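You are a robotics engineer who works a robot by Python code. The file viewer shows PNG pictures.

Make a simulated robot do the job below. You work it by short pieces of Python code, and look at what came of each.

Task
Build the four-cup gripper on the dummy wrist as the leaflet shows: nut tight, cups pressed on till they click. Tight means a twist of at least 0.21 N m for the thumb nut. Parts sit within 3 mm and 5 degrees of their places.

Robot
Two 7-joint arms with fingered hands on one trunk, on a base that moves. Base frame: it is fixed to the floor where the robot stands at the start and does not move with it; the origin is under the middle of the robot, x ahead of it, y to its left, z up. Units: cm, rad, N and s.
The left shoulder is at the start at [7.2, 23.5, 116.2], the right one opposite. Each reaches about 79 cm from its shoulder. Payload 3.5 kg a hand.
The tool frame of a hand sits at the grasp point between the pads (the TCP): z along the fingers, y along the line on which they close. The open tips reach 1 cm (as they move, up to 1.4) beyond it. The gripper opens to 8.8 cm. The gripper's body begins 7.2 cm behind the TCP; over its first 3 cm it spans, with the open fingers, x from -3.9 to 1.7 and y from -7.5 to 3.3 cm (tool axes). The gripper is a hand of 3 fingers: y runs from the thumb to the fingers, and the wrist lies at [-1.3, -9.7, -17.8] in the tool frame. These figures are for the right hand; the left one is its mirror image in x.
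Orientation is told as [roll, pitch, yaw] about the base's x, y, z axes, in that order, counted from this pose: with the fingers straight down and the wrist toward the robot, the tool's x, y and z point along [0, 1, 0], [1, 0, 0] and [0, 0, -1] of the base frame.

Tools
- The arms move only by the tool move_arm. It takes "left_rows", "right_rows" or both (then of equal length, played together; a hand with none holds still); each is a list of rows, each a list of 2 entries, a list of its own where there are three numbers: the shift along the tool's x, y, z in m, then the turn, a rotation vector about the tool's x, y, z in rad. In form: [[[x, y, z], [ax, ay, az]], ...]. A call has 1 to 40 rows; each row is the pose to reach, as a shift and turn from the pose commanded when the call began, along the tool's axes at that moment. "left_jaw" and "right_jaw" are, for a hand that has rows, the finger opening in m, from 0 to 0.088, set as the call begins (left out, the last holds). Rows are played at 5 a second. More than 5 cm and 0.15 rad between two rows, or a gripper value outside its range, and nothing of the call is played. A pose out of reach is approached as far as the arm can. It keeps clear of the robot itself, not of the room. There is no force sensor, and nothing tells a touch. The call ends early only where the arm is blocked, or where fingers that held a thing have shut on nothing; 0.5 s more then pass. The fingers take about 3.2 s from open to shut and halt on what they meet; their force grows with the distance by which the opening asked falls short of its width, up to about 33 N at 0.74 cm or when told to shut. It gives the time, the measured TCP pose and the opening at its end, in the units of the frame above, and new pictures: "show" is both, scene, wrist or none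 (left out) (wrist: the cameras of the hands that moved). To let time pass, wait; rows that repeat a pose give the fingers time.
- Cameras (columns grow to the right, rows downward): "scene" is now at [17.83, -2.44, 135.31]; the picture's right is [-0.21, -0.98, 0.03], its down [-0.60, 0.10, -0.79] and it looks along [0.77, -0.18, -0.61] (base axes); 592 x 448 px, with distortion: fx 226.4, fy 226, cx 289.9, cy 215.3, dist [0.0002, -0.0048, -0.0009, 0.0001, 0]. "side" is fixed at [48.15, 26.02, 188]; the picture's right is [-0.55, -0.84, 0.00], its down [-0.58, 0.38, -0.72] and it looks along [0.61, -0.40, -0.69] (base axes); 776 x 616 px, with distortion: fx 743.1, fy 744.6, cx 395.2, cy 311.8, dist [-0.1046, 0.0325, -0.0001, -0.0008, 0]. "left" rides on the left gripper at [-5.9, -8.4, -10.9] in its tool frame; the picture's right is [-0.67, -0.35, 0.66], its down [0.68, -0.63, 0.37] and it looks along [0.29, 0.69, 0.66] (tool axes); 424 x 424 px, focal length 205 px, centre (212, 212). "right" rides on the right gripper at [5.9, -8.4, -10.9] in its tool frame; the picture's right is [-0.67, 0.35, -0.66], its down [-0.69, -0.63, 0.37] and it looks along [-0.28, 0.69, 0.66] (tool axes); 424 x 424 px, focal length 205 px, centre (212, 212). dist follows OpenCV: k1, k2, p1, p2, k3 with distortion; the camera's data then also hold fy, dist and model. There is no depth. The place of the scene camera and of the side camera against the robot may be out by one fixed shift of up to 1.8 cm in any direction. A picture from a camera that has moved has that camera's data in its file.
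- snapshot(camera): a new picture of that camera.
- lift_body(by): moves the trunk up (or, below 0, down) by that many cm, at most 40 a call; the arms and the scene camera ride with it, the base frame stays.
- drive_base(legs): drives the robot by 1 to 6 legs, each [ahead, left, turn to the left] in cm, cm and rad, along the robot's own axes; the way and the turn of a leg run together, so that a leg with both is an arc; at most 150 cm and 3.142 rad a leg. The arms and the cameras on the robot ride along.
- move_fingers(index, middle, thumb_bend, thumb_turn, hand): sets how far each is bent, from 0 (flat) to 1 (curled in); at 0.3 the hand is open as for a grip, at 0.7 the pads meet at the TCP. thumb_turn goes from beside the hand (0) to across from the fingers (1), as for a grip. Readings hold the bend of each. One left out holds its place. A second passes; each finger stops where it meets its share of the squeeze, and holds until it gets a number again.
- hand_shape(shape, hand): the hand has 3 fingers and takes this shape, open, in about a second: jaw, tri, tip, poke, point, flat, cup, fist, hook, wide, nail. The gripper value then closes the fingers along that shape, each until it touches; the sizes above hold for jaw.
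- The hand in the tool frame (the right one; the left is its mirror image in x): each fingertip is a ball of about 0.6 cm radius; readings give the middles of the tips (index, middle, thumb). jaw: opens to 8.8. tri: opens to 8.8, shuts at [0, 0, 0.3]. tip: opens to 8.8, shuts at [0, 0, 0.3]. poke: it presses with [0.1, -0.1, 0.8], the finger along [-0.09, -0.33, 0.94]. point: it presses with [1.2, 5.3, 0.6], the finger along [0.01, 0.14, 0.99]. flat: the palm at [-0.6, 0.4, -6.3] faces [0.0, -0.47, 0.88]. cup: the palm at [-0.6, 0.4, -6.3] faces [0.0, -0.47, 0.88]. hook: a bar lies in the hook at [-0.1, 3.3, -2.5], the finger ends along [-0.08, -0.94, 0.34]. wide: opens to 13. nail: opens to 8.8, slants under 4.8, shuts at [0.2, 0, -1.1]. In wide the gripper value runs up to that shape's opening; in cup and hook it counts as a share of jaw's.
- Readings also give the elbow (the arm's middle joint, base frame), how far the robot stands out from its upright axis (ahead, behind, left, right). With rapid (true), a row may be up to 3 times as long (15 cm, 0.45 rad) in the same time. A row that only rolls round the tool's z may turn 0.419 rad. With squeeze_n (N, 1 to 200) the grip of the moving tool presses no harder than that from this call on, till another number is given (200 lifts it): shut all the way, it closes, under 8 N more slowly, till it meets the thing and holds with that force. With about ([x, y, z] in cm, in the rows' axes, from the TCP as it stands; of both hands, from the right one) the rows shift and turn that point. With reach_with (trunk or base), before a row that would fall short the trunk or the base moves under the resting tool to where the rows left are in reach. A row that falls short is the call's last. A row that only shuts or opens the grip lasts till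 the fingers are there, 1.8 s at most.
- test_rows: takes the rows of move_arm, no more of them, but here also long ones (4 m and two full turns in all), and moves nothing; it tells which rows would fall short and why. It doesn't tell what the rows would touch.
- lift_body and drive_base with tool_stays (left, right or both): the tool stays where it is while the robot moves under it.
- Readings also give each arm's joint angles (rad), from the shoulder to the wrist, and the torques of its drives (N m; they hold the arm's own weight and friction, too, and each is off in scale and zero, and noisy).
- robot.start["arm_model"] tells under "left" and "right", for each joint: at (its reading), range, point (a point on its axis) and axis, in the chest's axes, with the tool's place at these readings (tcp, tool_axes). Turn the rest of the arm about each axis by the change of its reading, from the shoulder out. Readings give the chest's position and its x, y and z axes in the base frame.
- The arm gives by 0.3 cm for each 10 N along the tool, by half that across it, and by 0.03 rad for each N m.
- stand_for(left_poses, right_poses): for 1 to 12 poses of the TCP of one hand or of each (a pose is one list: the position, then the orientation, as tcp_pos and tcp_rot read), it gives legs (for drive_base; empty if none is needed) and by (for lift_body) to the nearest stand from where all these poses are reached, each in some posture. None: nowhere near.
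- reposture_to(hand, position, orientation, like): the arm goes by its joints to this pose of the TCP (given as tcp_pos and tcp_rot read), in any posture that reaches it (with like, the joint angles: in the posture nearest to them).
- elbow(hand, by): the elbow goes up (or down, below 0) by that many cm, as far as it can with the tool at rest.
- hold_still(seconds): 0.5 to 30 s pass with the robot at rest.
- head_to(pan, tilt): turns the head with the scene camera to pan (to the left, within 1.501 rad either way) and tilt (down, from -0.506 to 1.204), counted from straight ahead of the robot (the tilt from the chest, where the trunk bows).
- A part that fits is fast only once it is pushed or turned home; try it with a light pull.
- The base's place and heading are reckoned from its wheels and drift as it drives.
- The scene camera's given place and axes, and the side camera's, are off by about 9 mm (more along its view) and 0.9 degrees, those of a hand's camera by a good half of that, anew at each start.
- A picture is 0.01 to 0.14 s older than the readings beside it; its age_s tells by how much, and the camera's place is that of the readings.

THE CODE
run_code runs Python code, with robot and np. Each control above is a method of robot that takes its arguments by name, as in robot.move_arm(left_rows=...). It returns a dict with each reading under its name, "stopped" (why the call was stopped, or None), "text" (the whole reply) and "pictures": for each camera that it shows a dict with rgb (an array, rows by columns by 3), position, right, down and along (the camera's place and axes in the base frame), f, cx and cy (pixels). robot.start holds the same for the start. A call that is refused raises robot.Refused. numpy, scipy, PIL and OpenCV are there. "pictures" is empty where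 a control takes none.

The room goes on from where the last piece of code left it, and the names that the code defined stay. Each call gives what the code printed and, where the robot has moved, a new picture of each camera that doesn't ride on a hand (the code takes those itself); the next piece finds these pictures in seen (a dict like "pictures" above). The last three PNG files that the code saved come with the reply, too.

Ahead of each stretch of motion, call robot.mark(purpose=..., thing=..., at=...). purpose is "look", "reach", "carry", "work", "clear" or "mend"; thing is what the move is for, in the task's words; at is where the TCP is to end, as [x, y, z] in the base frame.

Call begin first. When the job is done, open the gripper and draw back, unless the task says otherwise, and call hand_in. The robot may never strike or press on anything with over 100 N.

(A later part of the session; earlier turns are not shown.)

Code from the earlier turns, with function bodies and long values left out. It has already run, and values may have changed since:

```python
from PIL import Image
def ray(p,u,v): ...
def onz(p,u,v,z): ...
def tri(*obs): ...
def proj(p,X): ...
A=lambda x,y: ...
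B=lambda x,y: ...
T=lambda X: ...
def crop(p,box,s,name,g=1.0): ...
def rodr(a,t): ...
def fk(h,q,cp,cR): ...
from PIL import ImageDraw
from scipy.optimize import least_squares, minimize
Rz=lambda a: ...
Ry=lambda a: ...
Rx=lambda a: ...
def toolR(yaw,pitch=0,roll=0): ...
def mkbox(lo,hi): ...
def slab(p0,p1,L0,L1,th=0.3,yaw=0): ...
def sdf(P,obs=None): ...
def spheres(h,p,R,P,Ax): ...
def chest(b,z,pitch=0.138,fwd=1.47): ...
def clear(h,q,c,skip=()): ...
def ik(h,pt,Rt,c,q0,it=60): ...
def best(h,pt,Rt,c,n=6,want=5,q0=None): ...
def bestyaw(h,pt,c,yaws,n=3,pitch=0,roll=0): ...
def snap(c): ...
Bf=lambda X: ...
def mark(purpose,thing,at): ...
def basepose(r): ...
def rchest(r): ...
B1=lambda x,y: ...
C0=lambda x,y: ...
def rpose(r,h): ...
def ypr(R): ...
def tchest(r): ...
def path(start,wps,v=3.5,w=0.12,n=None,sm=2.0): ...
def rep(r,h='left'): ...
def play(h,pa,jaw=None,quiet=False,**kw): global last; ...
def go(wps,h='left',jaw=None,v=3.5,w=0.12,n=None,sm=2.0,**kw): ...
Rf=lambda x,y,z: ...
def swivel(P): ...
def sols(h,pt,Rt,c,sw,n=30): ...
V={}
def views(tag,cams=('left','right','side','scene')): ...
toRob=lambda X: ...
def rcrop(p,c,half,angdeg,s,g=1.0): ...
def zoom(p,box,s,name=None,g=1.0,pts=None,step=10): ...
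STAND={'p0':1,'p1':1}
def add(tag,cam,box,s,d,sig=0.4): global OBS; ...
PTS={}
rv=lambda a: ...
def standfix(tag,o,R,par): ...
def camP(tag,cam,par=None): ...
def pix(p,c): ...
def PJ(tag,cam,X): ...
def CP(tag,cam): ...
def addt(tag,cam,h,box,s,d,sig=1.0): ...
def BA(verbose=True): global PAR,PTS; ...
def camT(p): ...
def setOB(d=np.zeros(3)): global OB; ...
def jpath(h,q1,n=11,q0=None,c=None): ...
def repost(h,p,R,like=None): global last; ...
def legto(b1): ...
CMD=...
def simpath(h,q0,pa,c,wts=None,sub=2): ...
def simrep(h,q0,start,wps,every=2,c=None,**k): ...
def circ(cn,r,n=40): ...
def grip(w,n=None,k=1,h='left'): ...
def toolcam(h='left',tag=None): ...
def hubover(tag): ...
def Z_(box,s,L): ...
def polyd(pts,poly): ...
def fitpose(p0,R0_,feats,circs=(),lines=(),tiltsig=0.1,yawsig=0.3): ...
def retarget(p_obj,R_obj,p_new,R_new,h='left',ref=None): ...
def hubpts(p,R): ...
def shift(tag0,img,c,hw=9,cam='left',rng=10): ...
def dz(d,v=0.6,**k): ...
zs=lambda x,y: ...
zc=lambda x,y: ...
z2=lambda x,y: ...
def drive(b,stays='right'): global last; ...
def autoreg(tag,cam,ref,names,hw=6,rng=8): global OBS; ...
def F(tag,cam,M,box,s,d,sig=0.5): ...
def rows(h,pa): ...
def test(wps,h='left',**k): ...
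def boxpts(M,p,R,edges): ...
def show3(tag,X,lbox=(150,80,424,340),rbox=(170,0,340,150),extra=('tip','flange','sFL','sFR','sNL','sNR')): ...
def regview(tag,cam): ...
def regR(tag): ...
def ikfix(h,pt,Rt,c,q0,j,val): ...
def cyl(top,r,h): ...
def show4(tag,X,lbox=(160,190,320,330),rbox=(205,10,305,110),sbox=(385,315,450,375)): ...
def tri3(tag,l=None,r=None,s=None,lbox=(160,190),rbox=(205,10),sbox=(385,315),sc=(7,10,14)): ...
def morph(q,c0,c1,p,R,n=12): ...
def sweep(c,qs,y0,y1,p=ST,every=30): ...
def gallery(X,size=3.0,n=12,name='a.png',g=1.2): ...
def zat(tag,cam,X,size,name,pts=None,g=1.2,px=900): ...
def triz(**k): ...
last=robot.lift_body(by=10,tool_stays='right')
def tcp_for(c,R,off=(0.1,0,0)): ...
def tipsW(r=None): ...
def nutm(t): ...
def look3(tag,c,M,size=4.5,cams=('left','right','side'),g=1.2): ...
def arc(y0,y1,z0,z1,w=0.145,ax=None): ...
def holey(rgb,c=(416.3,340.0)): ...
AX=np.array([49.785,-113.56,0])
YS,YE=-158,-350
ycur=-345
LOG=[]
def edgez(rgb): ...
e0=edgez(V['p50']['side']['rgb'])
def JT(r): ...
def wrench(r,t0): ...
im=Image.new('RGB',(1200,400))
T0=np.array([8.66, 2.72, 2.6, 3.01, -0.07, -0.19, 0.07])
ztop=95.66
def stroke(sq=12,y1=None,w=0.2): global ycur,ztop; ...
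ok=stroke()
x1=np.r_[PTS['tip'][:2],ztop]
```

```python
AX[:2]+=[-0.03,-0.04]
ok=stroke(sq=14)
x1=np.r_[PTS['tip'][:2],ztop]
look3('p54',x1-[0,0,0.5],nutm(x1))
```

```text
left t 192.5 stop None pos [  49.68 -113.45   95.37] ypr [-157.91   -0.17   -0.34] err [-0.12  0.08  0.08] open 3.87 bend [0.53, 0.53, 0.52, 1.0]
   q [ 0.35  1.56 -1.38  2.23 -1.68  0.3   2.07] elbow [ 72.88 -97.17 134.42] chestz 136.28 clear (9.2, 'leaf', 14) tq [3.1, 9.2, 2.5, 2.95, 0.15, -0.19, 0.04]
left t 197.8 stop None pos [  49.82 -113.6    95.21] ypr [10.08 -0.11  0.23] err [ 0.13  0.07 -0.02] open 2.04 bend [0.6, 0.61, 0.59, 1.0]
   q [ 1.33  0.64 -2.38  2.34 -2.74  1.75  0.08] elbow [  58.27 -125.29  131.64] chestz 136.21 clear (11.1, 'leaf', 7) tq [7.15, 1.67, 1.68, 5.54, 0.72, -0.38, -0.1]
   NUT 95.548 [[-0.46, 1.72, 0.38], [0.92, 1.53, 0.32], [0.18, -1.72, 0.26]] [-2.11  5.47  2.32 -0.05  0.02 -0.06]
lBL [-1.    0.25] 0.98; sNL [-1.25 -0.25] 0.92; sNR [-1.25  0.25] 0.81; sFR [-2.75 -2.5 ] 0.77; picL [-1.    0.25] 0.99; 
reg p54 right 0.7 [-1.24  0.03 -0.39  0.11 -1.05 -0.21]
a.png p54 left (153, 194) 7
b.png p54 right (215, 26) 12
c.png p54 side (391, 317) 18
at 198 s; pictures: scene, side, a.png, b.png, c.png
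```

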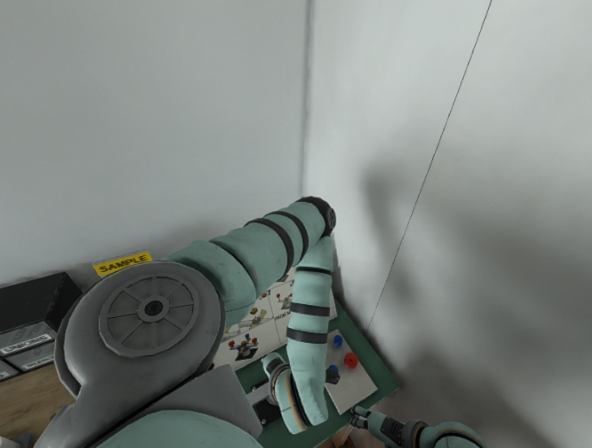

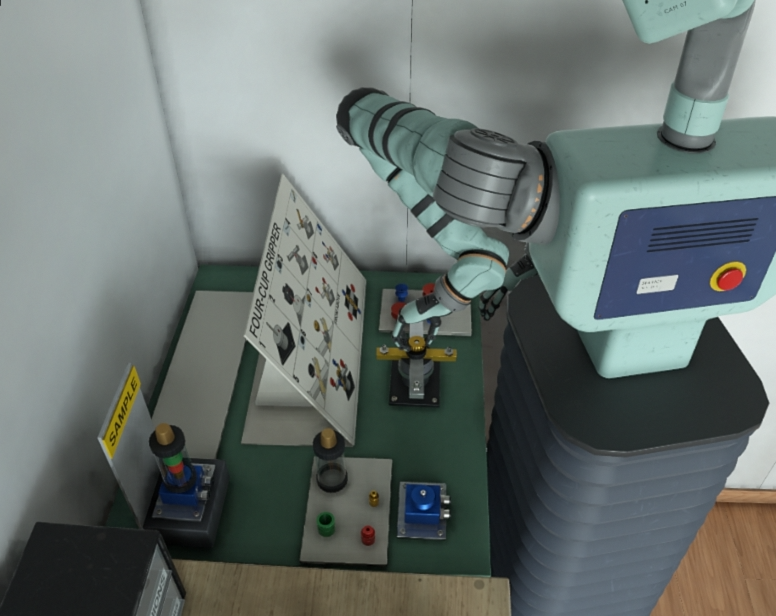

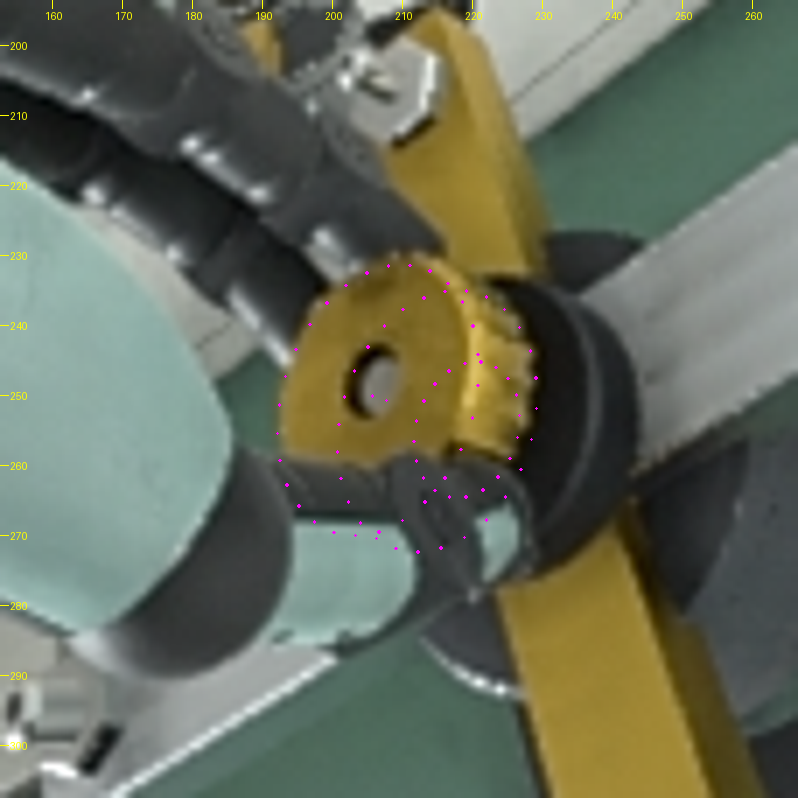

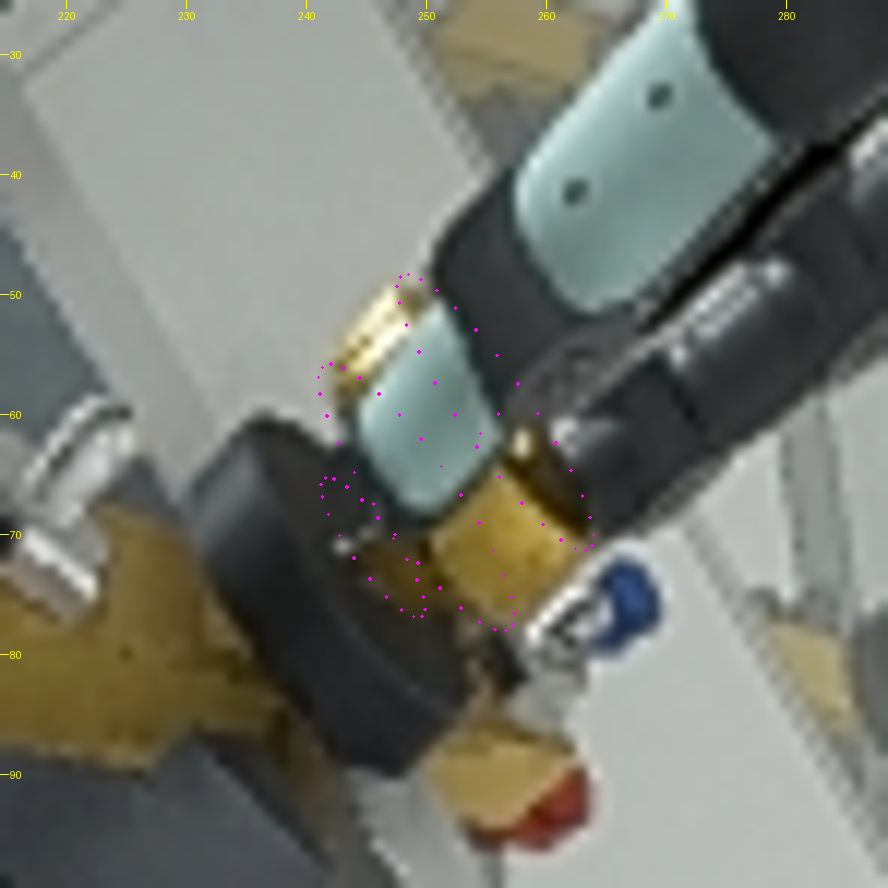

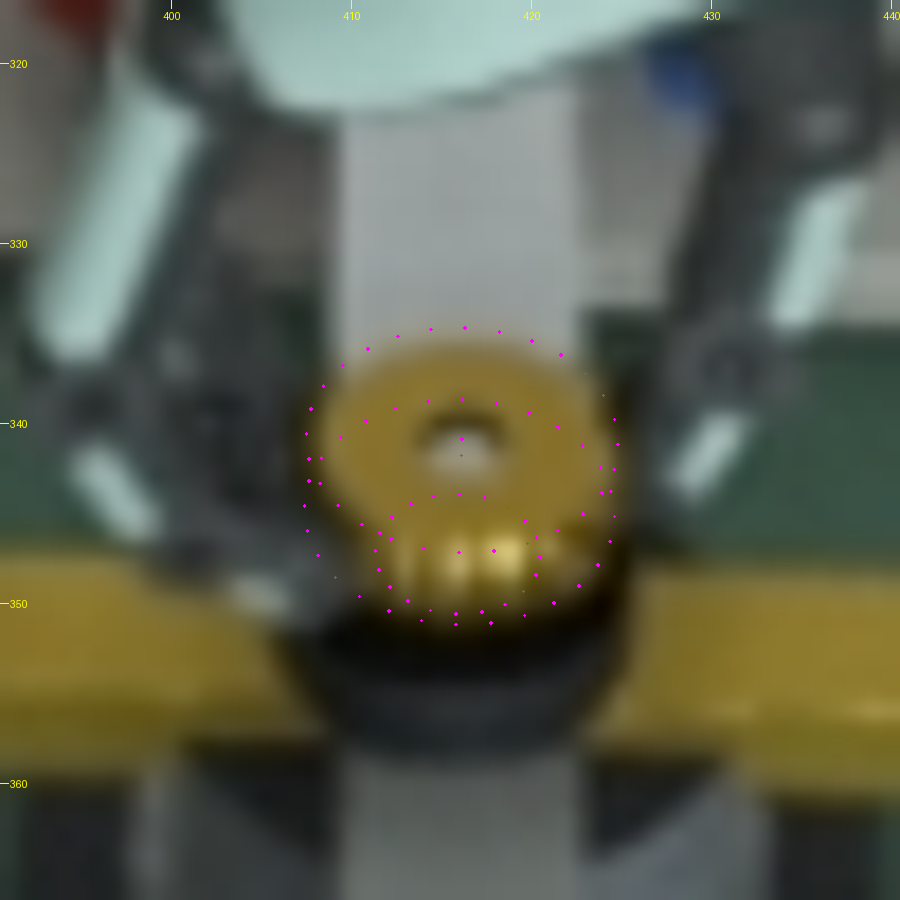

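```python
def gfeat(q,c):
    p,R,P,Ax=fk('left',np.array(q),*c);z=np.array([0,0,1.]);Fm=np.zeros((7,6))
    for i in range(7):
        a=Ax[i];tq=lambda v:a@np.cross(v/100,z)
        Fm[i,0]=tq(P[3]-P[i]) if i<3 else 0
        Fm[i,1]=tq(P[5]-P[i]) if i<5 else 0
        Fm[i,2]=tq(P[1]-P[i]) if i<1 else 0
        for k in range(3):Fm[i,3+k]=tq(R[:,k]*100)
    return np.hstack([Fm,np.eye(7)])
rs=[V[t]['r'] for t in V if 'r' in V[t] and 'left_joint torques' in V[t]['r'] and t not in('p46','p47','p50','p51','p52','p53','p54')]
rs=list({r['clock']:r for r in rs}.values());print(len(rs))
sg=np.array([.5,.5,.3,.3,.08,.08,.04])
A=np.vstack([gfeat(r['left_joint angles'],tchest(r))/sg[:,None] for r in rs]);b=np.concatenate([np.array(r['left_joint torques'])/sg for r in rs])
o=least_squares(lambda x:np.r_[A@x-b,x*0.01],np.zeros(13),loss='cauchy');GP=o.x;print(GP)
res=((b-A@GP).reshape(-1,7)*sg);print(np.median(np.abs(res),0)*1.5)
def grav(r): return gfeat(r['left_joint angles'],tchest(r))@GP
def wr(r=None):
    r=r or last;return wrench(r,grav(r))[0]
for t in ['p43','p44','p45','p46','p47','p48','p49','p50','p51','p52','p53','p54']: print(t,np.array(V[t]['r']['left_joint torques'])-grav(V[t]['r']),wr(V[t]['r']))
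```

```text
46
[22.73 15.99 10.86 -0.05  0.37  0.67  0.06  0.48  0.04  0.45  0.01 -0.03
  0.06]
[0.43 0.53 0.19 0.26 0.05 0.06 0.04]
p43 [-0.22  0.37  0.12 -0.1   0.06 -0.04 -0.07] [ 0.38  0.11  0.48 -0.01  0.05 -0.06]
p44 [-0.12  0.03 -0.24 -0.41 -0.01  0.01 -0.04] [ 0.12 -0.22 -1.03  0.01  0.02 -0.03]
p45 [ 0.45 -0.1  -0.1   0.07 -0.02  0.08  0.03] [ 0.06  0.2   0.31  0.03 -0.01  0.  ]
p46 [-2.01 -0.09 -1.24 -1.13 -0.17  0.36 -0.03] [ 0.22  1.4  -5.78 -0.01 -0.   -0.01]
p47 [-1.1  -1.29 -1.5  -0.11 -0.02  0.21 -0.01] [-2.68  0.63 -6.37 -0.02  0.   -0.01]
p48 [ 0.1   0.1   0.1  -0.05  0.05  0.01 -0.04] [ 0.3   0.07  0.68  0.01  0.02 -0.04]
p49 [-0.33 -0.57 -0.12 -0.17 -0.03 -0.08  0.02] [-1.05 -0.69 -2.64 -0.01 -0.01  0.05]
p50 [-1.19  0.21 -0.88 -1.65 -0.32  0.14 -0.08] [ 1.11  0.17 -6.06 -0.01 -0.01 -0.02]
p51 [-1.12 -1.98  1.69 -0.03 -0.79 -1.56 -0.18] [-5.77 -0.08 -6.91 -0.01  0.   -0.04]
p52 [-2.08 -1.72  0.14  1.81  0.51 -0.53 -0.24] [-3.49  4.53  0.17  0.01 -0.03 -0.07]
p53 [-0.42 -1.39  0.95  1.22  0.   -0.71 -0.14] [-4.37  1.78  0.32  0.02  0.   -0.02]
p54 [-1.86 -1.65  0.11  2.28  0.53 -0.69 -0.19] [-4.38  4.97  0.37 -0.01  0.   -0.  ]
at 198 s; pictures: none, as the robot has not moved
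```

```python
AX[:2]+=[0.04,0.0]
def regrip(sq):
    global ycur
    z0=ztop-0.3;pb=arc(ycur,YS,CMD['left'][0][2],z0,w=0.26)
    mark('reach','thumb nut',pb[-1][0])
    play('left',[CMD['left']]+pb,jaw=3.8,rapid=True);ycur=YS
def turn(d,sq=None,sink=True):
    global ycur,ztop
    z0=CMD['left'][0][2];pf=arc(ycur,ycur-d,z0,z0-(0.125*d/360 if sink else 0),w=0.14)
    mark('work','thumb nut',pf[-1][0])
    if sq: play('left',[CMD['left']]+pf,jaw=0,squeeze_n=sq,quiet=True)
    else: play('left',pf,quiet=True)
    ycur-=d;im=snap('side');SN.append((ycur,im['rgb']))
    w_=wr();print(ycur,'yaw',round(ypr(rpose(last,'left')[1])[0],1),'wrench',w_,'z',round(95.87-(edgez(im['rgb'])-e0)/4.01,3),last['left_fingertips'],last['stopped'])
    return w_[5]
SN=[]
regrip(20)
for i in range(4):
    m=turn(48,20 if i==0 else None)
    if m<-0.17 or last['stopped']: break
x1=np.r_[PTS['tip'][:2],95.5]
look3('p55',x1-[0,0,0.5],nutm(x1))
```

```text
left t 202.3 stop None pos [  49.68 -113.36   95.38] ypr [-157.96   -0.11   -0.34] err [-0.16  0.17  0.13] open 3.75 bend [0.53, 0.53, 0.52, 1.0]
   q [ 0.35  1.56 -1.37  2.24 -1.69  0.3   2.08] elbow [ 72.61 -97.08 134.51] chestz 136.39 clear (9.3, 'leaf', 14) tq [3.15, 8.23, 2.51, 2.57, 0.19, -0.04, 0.05]
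-206 yaw 154.0 wrench [-2.18 -2.41  0.22  0.03  0.   -0.07] z 95.549 [[-0.48, 1.56, 0.28], [0.9, 1.6, 0.32], [-0.09, -1.89, 0.24]] None
-254 yaw 106.3 wrench [-5.53 -1.83 -0.25  0.01 -0.02 -0.07] z 96.413 [[-0.56, 1.57, 0.32], [0.9, 1.6, 0.32], [-0.21, -1.89, 0.23]] None
-302 yaw 58.2 wrench [-5.32  1.24 -0.29  0.01 -0.04 -0.06] z 95.494 [[-0.64, 1.59, 0.33], [0.92, 1.68, 0.27], [-0.1, -1.69, 0.23]] None
-350 yaw 10.0 wrench [-3.89  0.81  1.26  0.05 -0.01 -0.02] z 95.517 [[-0.64, 1.59, 0.33], [0.92, 1.68, 0.27], [-0.1, -1.69, 0.23]] None
lBL [-0.75  0.25] 0.98; sNL [-1.  0.] 0.96; sNR [-1.25  0.25] 0.86; sFR [-0.5  0. ] 0.81; picL [-1.    0.25] 0.99; 
reg p55 right 0.7 [-1.34 -0.05 -0.54 -0.02 -1.15 -0.27]
a.png p55 left (155, 194) 8
b.png p55 right (215, 27) 12
c.png p55 side (391, 318) 18
at 211 s; pictures: scene, side, a.png, b.png, c.png
```

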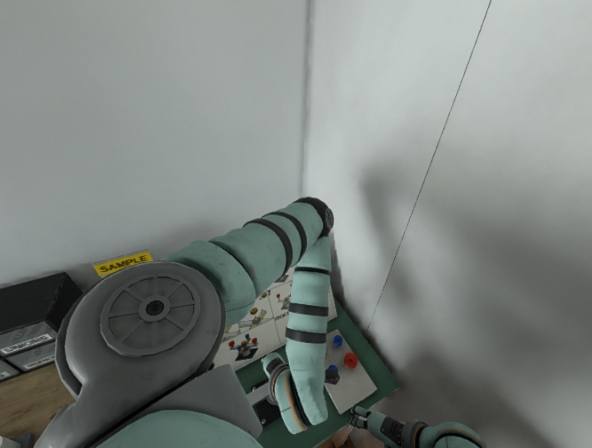

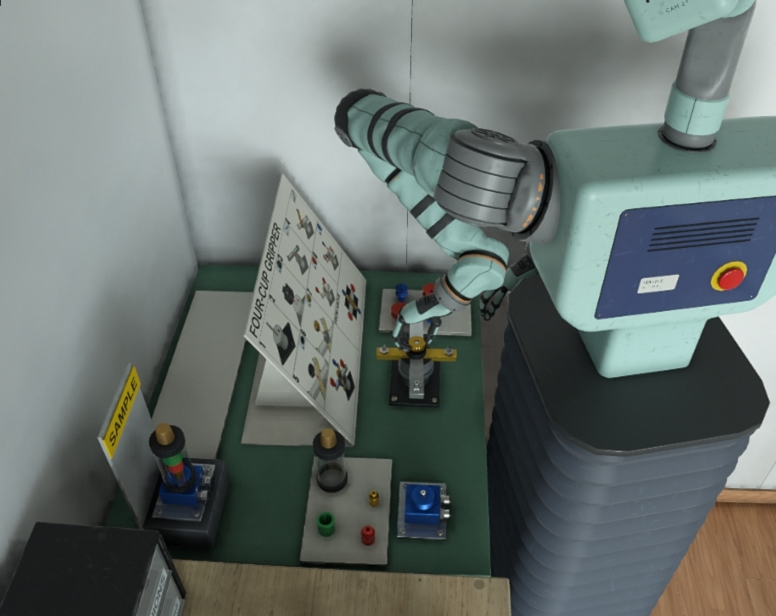

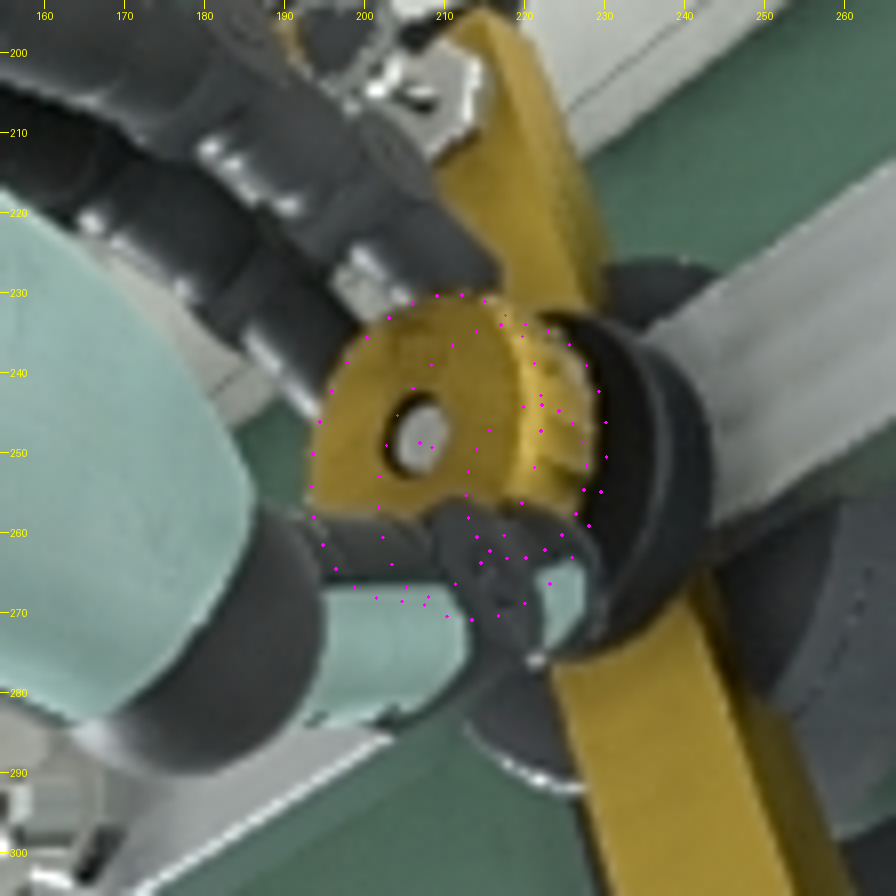

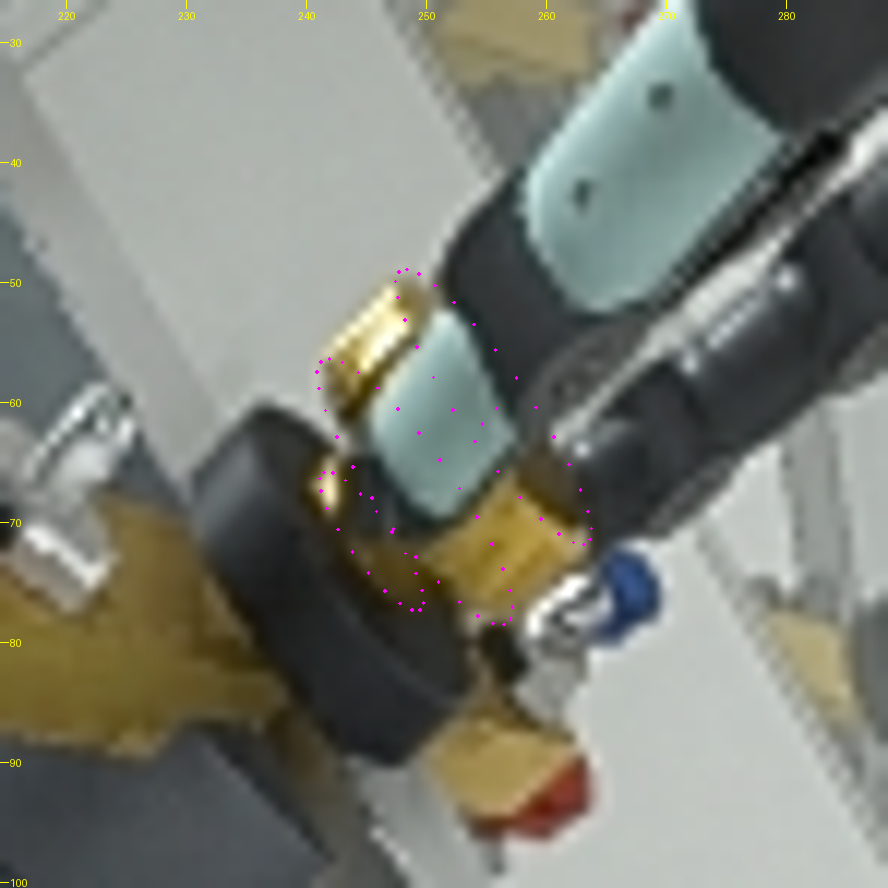

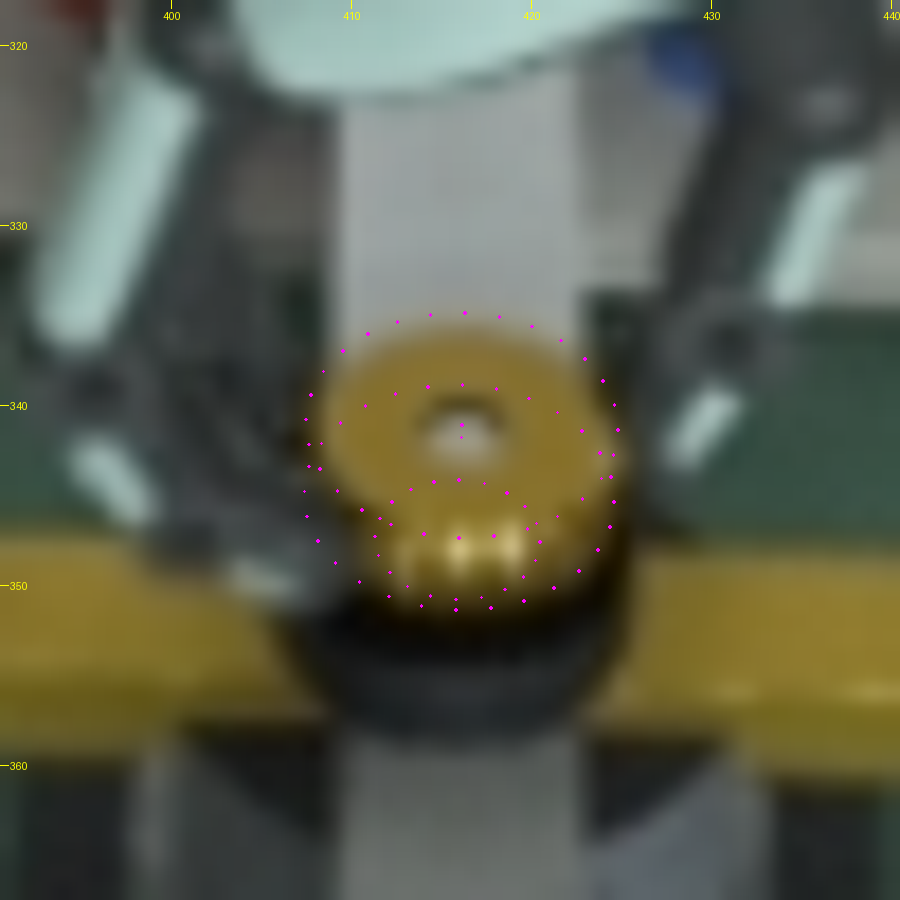

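```python
ims=[(t,V[t]['side']['rgb']) for t in ('p51','p52','p53','p54')]+[(str(y),a) for y,a in SN]
def strip(ims,box=(404,332,429,354),s=12,name='a.png'):
    w,h=(box[2]-box[0])*s,(box[3]-box[1])*s;im=Image.new('RGB',(4*w,h*((len(ims)+3)//4)))
    for i,(t,a) in enumerate(ims):
        c=Image.fromarray(a).crop(box).resize((w,h),Image.BICUBIC);ImageDraw.Draw(c).text((3,3),t,fill='yellow');im.paste(c,(w*(i%4),h*(i//4)))
    im.save(name)
strip(ims)
strip([(t,V[t]['left']['rgb']) for t in ('p52','p53','p54','p55')],(190,226,234,266),7,'b.png')
strip([(t,V[t]['right']['rgb']) for t in ('p52','p53','p54','p55')],(226,44,270,92),7,'c.png')
```

```text
at 211 s; pictures: a.png, b.png, c.png
```

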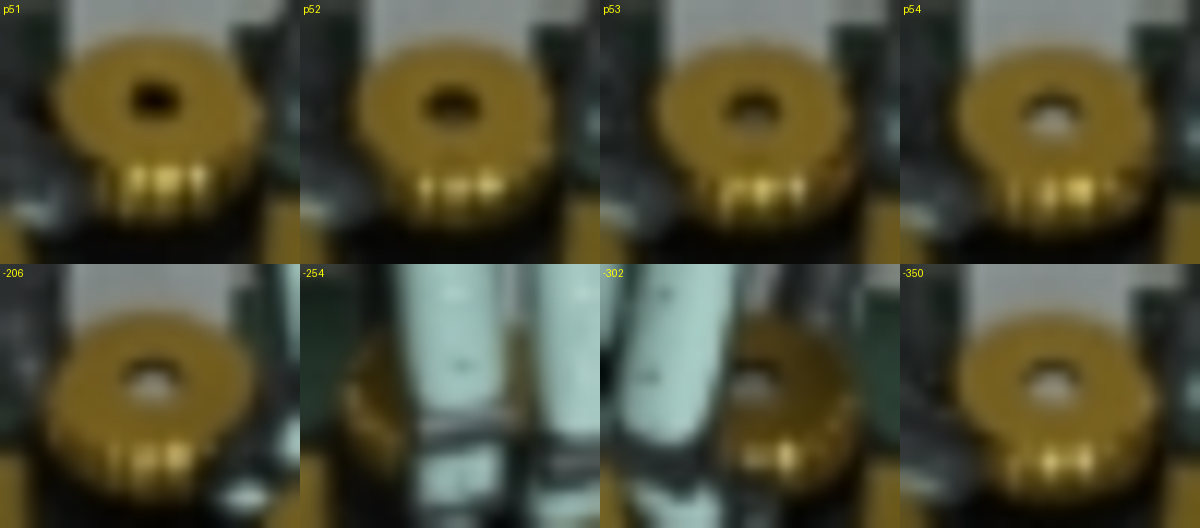

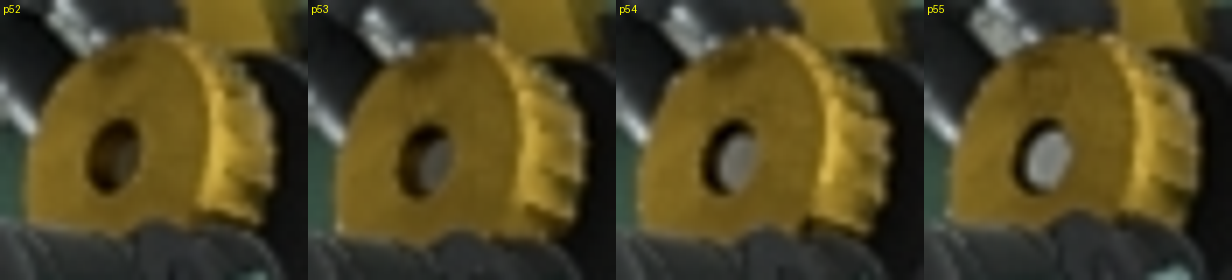

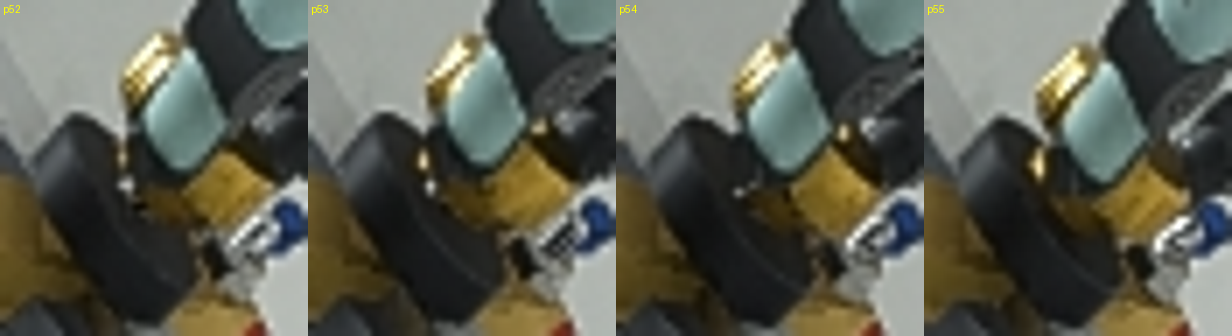

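```python
ztop=95.5;AX[:2]+=[0.05,0.0];SN=[];LN=[]
regrip(20)
SN.append(('open',snap('side')['rgb']));LN.append(('open',snap('left')['rgb']))
for i,d in enumerate((22,23)):
    m=turn(d,20 if i==0 else None);LN.append((str(ycur),snap('left')['rgb']));print(last['left_joint torques'])
strip([('p55',V['p55']['side']['rgb'])]+[(str(y),a) for y,a in SN])
strip(LN,(186,222,238,284),7,'b.png')
```

```text
left t 215.5 stop None pos [  49.66 -113.31   95.2 ] ypr [-157.96   -0.17   -0.29] err [-0.23  0.22  0.  ] open 3.89 bend [0.53, 0.53, 0.52, 1.0]
   q [ 0.3   1.56 -1.32  2.23 -1.67  0.32  2.04] elbow [ 72.52 -96.86 134.28] chestz 136.27 clear (9.2, 'leaf', 14) tq [3.89, 8.33, 2.38, 2.9, 0.1, -0.07, 0.08]
-180 yaw 179.9 wrench [-0.66 -2.94  0.06  0.    0.   -0.04] z 95.518 [[-0.46, 1.56, 0.37], [1.01, 1.62, 0.29], [-0.08, -1.84, 0.2]] None
[5.98, 8.22, 4.08, 2.63, 0.18, -0.5, -0.03]
-203 yaw 157.2 wrench [-1.99 -3.99 -3.07  0.02 -0.01  0.01] z 95.505 [[-0.46, 1.56, 0.37], [1.01, 1.62, 0.29], [-0.08, -1.84, 0.2]] None
[7.07, 6.6, 4.33, 2.09, 0.12, -0.72, -0.04]
at 219 s; pictures: scene, side, a.png, b.png
```

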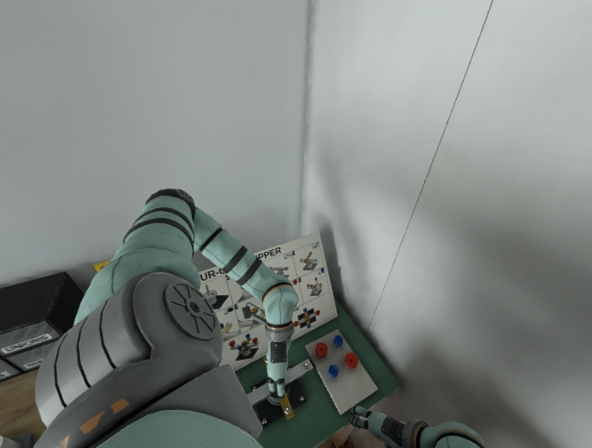

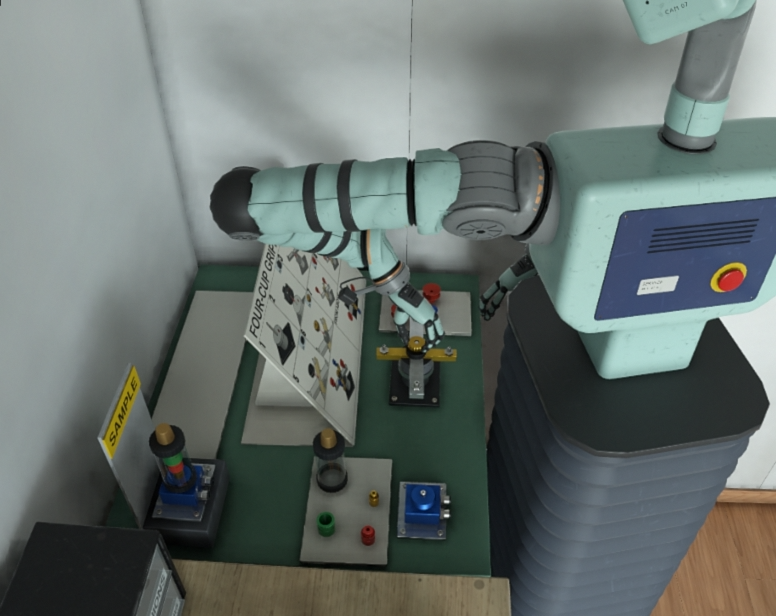

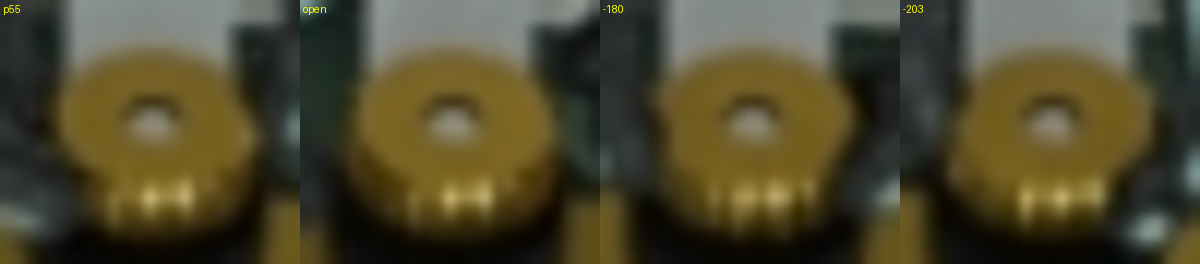

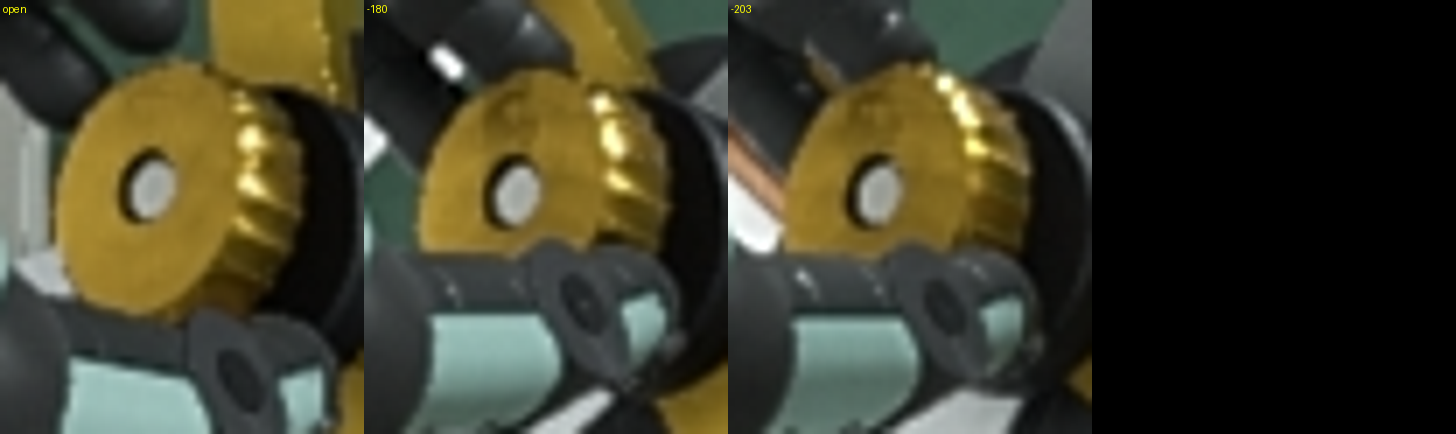

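```python
for d in (49,49,49):
    m=turn(d);LN.append((str(ycur),snap('left')['rgb']));print(last['left_joint torques'])
    if m<-0.15 or last['stopped']: break
strip([(str(y),a) for y,a in SN])
strip(LN,(186,222,238,284),6,'b.png')
views('p56');STAND['p56']=4
strip([(t,V[t]['right']['rgb']) for t in ('p55','p56')],(200,40,280,120),7,'c.png')
```

```text
-252 yaw 108.3 wrench [-6.44 -1.5  -2.58  0.   -0.05 -0.04] z 96.415 [[-0.46, 1.56, 0.37], [1.01, 1.62, 0.29], [-0.06, -1.8, 0.2]] None
[7.65, 3.03, 4.19, 3.74, 0.67, -0.6, -0.12]
-301 yaw 59.1 wrench [-7.06  2.42 -1.77 -0.01 -0.03 -0.1 ] z 95.448 [[-0.46, 1.56, 0.37], [0.89, 1.74, 0.28], [-0.06, -1.8, 0.2]] None
[7.52, 1.34, 3.08, 4.7, 0.86, -0.52, -0.21]
-350 yaw 9.7 wrench [-4.21  4.62 -2.6  -0.06 -0.02 -0.02] z 95.476 [[-0.46, 1.7, 0.34], [0.93, 1.76, 0.29], [0.12, -1.7, 0.16]] None
[6.33, 1.13, 1.64, 5.02, 0.47, -0.53, -0.09]
at 225 s; pictures: scene, side, a.png, b.png
```

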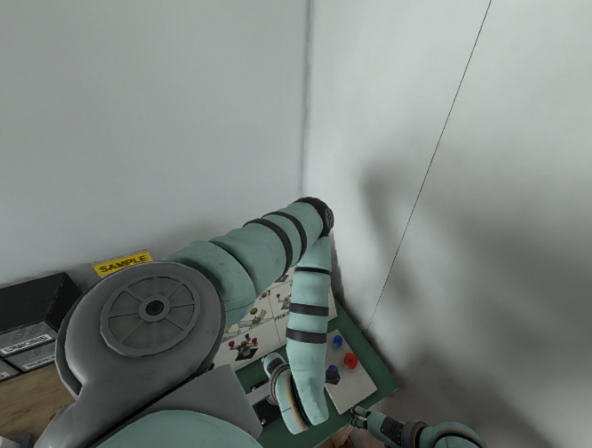

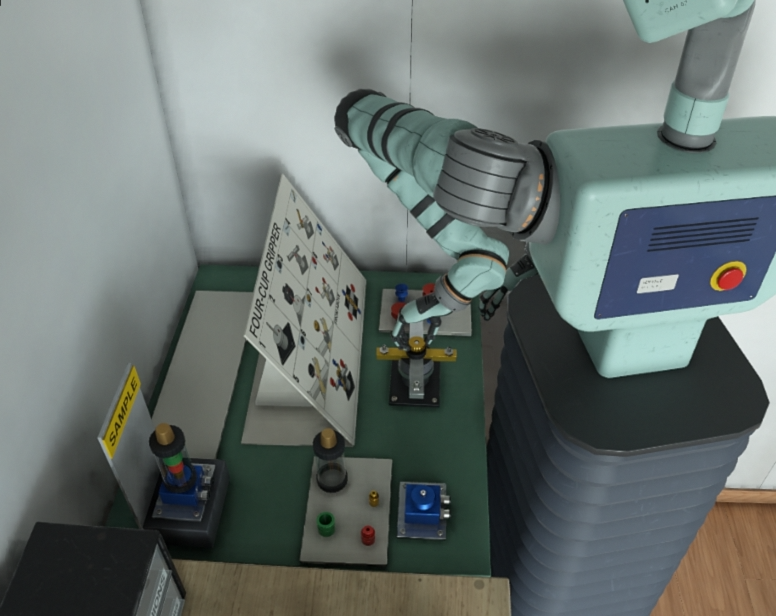

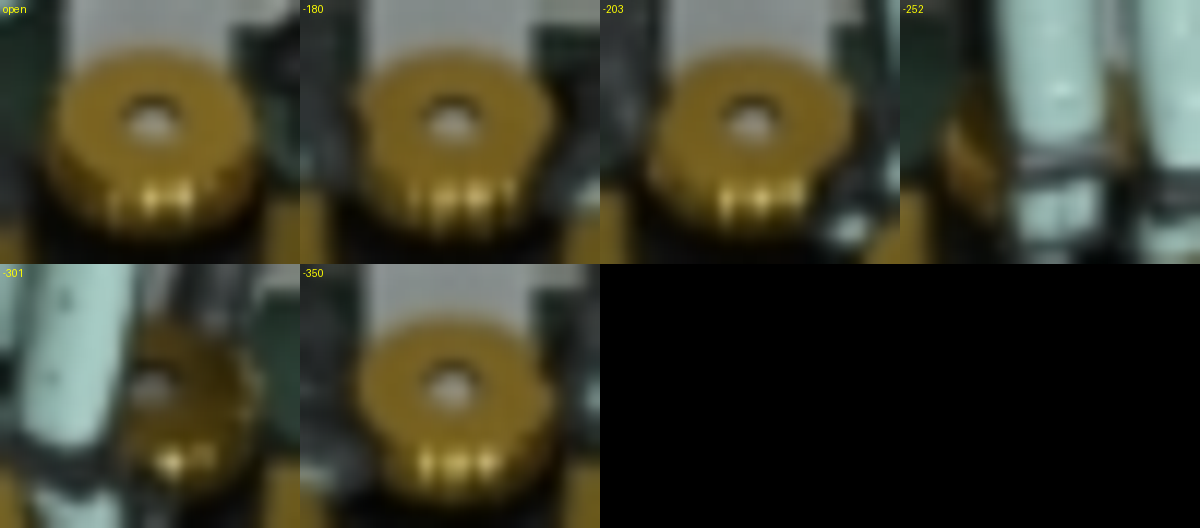

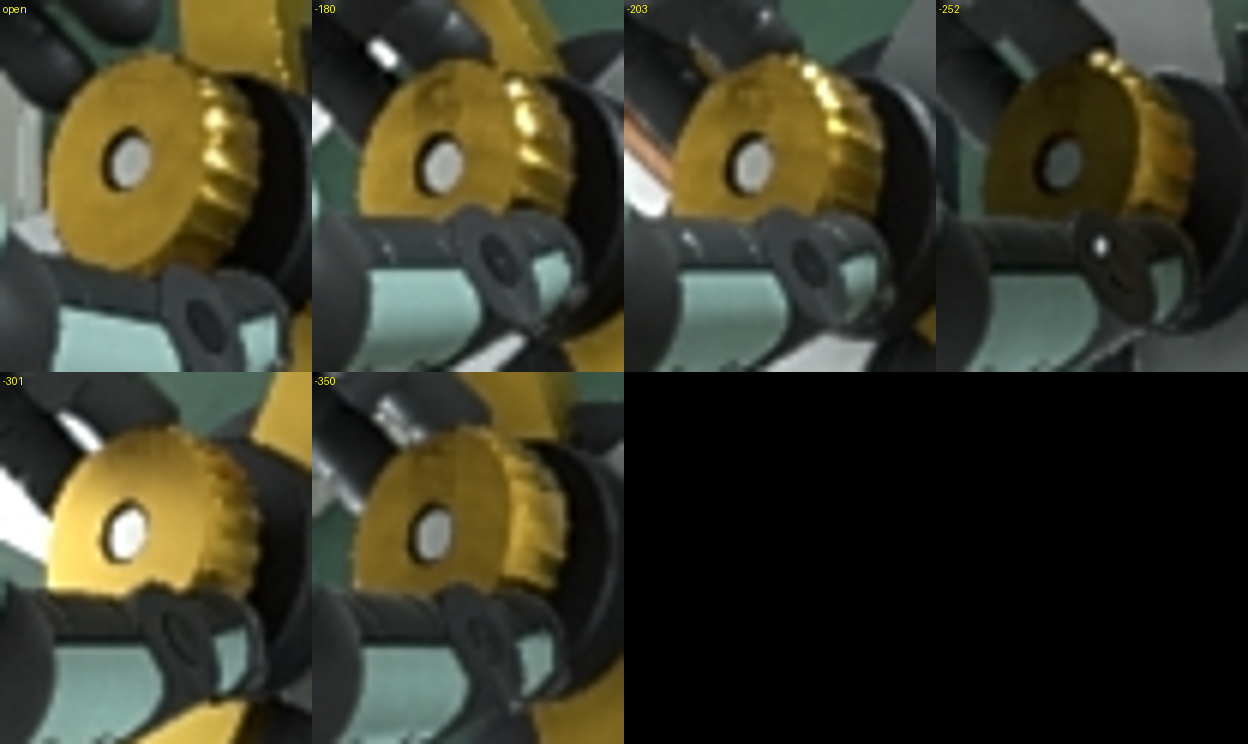

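```python
strip([(t,V[t]['left']['rgb']) for t in ('p53','p54','p55','p56')],(197,239,216,258),18,'a.png')
strip([(t,V[t]['side']['rgb']) for t in ('p53','p54','p55','p56')],(406,333,426,353),17,'b.png')
strip([(t,V[t]['right']['rgb']) for t in ('p53','p54','p55','p56')],(226,44,270,92),8,'c.png')
for t in ('p52','p53','p54','p55','p56'):
    a=V[t]['side']['rgb'].astype(float);print(t,a[333:346,415:418,2].mean(1).round(),a[333:346,415:418,0].mean(1).round())
```

```text
p52 [135. 124.  85.  49.  37.  38.  11.   0.  12.  35.  42.  33.  26.] [133. 136. 124. 116. 120. 118.  76.  38.  57.  93. 118. 119. 114.]
p53 [136. 128.  95.  54.  37.  36.  22.   0.  25.  45.  45.  33.  22.] [131. 134. 124. 113. 116. 117.  90.  49.  66.  96. 114. 116. 112.]
p54 [137. 130. 109.  62.  40.  37.  33.  18.  78. 100.  67.  39.  28.] [131. 134. 133. 114. 116. 118. 100.  62. 107. 135. 122. 114. 116.]
p55 [136. 132. 115.  71.  43.  37.  40.  25.  79. 107.  77.  45.  32.] [131. 133. 134. 118. 116. 120. 112.  74. 109. 138. 129. 117. 119.]
p56 [137. 134. 122.  86.  49.  38.  39.  30.  79. 110.  87.  52.  34.] [131. 132. 134. 125. 114. 117. 112.  81. 109. 138. 131. 119. 118.]
at 225 s; pictures: a.png, b.png, c.png
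```

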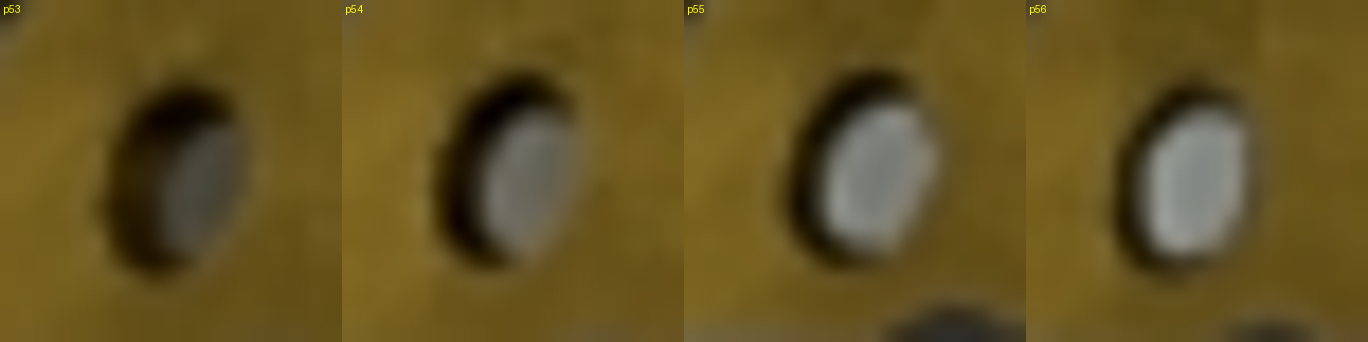

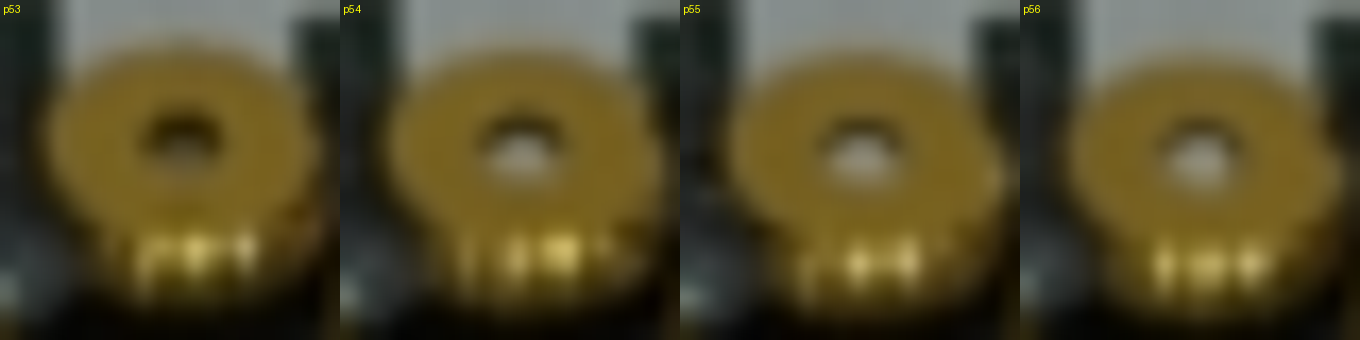

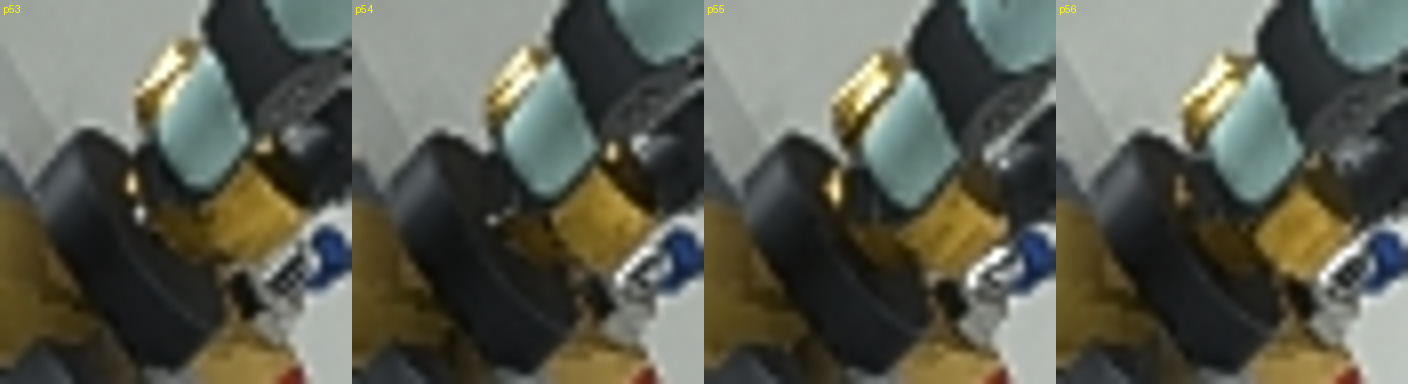

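```python
ztop=95.47;AX[:2]+=[0.08,0.0];SN=[('p56',V['p56']['side']['rgb'])];LN=[]
regrip(20)
for i,d in enumerate((50,142)):
    m=turn(d,20 if i==0 else None);LN.append((str(ycur),snap('left')['rgb']));print(last['left_joint torques'])
    if m<-0.15 or last['stopped']: break
views('p57');STAND['p57']=4
strip([(str(y),a) for y,a in SN])
strip([('p56',V['p56']['left']['rgb'])]+LN,(186,222,238,284),7,'b.png')
```

```text
left t 229.7 stop None pos [  49.86 -113.36   95.12] ypr [-157.79   -0.23   -0.29] err [-0.11  0.17 -0.05] open 3.88 bend [0.53, 0.53, 0.52, 1.0]
   q [ 0.32  1.56 -1.34  2.23 -1.66  0.31  2.05] elbow [ 72.8  -96.79 134.34] chestz 136.21 clear (9.1, 'leaf', 14) tq [3.07, 8.54, 2.48, 2.56, 0.12, -0.09, 0.04]
-208 yaw 152.3 wrench [-3.46 -1.89 -3.    0.03  0.   -0.01] z 95.461 [[-0.49, 1.67, 0.33], [0.97, 1.83, 0.27], [-0.05, -1.82, 0.2]] None
[6.29, 5.86, 3.56, 2.8, 0.43, -0.35, -0.01]
-350 yaw 10.4 wrench [-0.2  -1.47 -1.55  0.02 -0.05 -0.16] z 95.454 [[-0.57, 1.72, 0.32], [0.95, 1.58, 0.25], [-0.57, -1.65, 0.18]] None
[9.04, 2.45, 2.14, 2.51, -0.21, 0.14, -0.03]
at 237 s; pictures: scene, side, a.png, b.png
```

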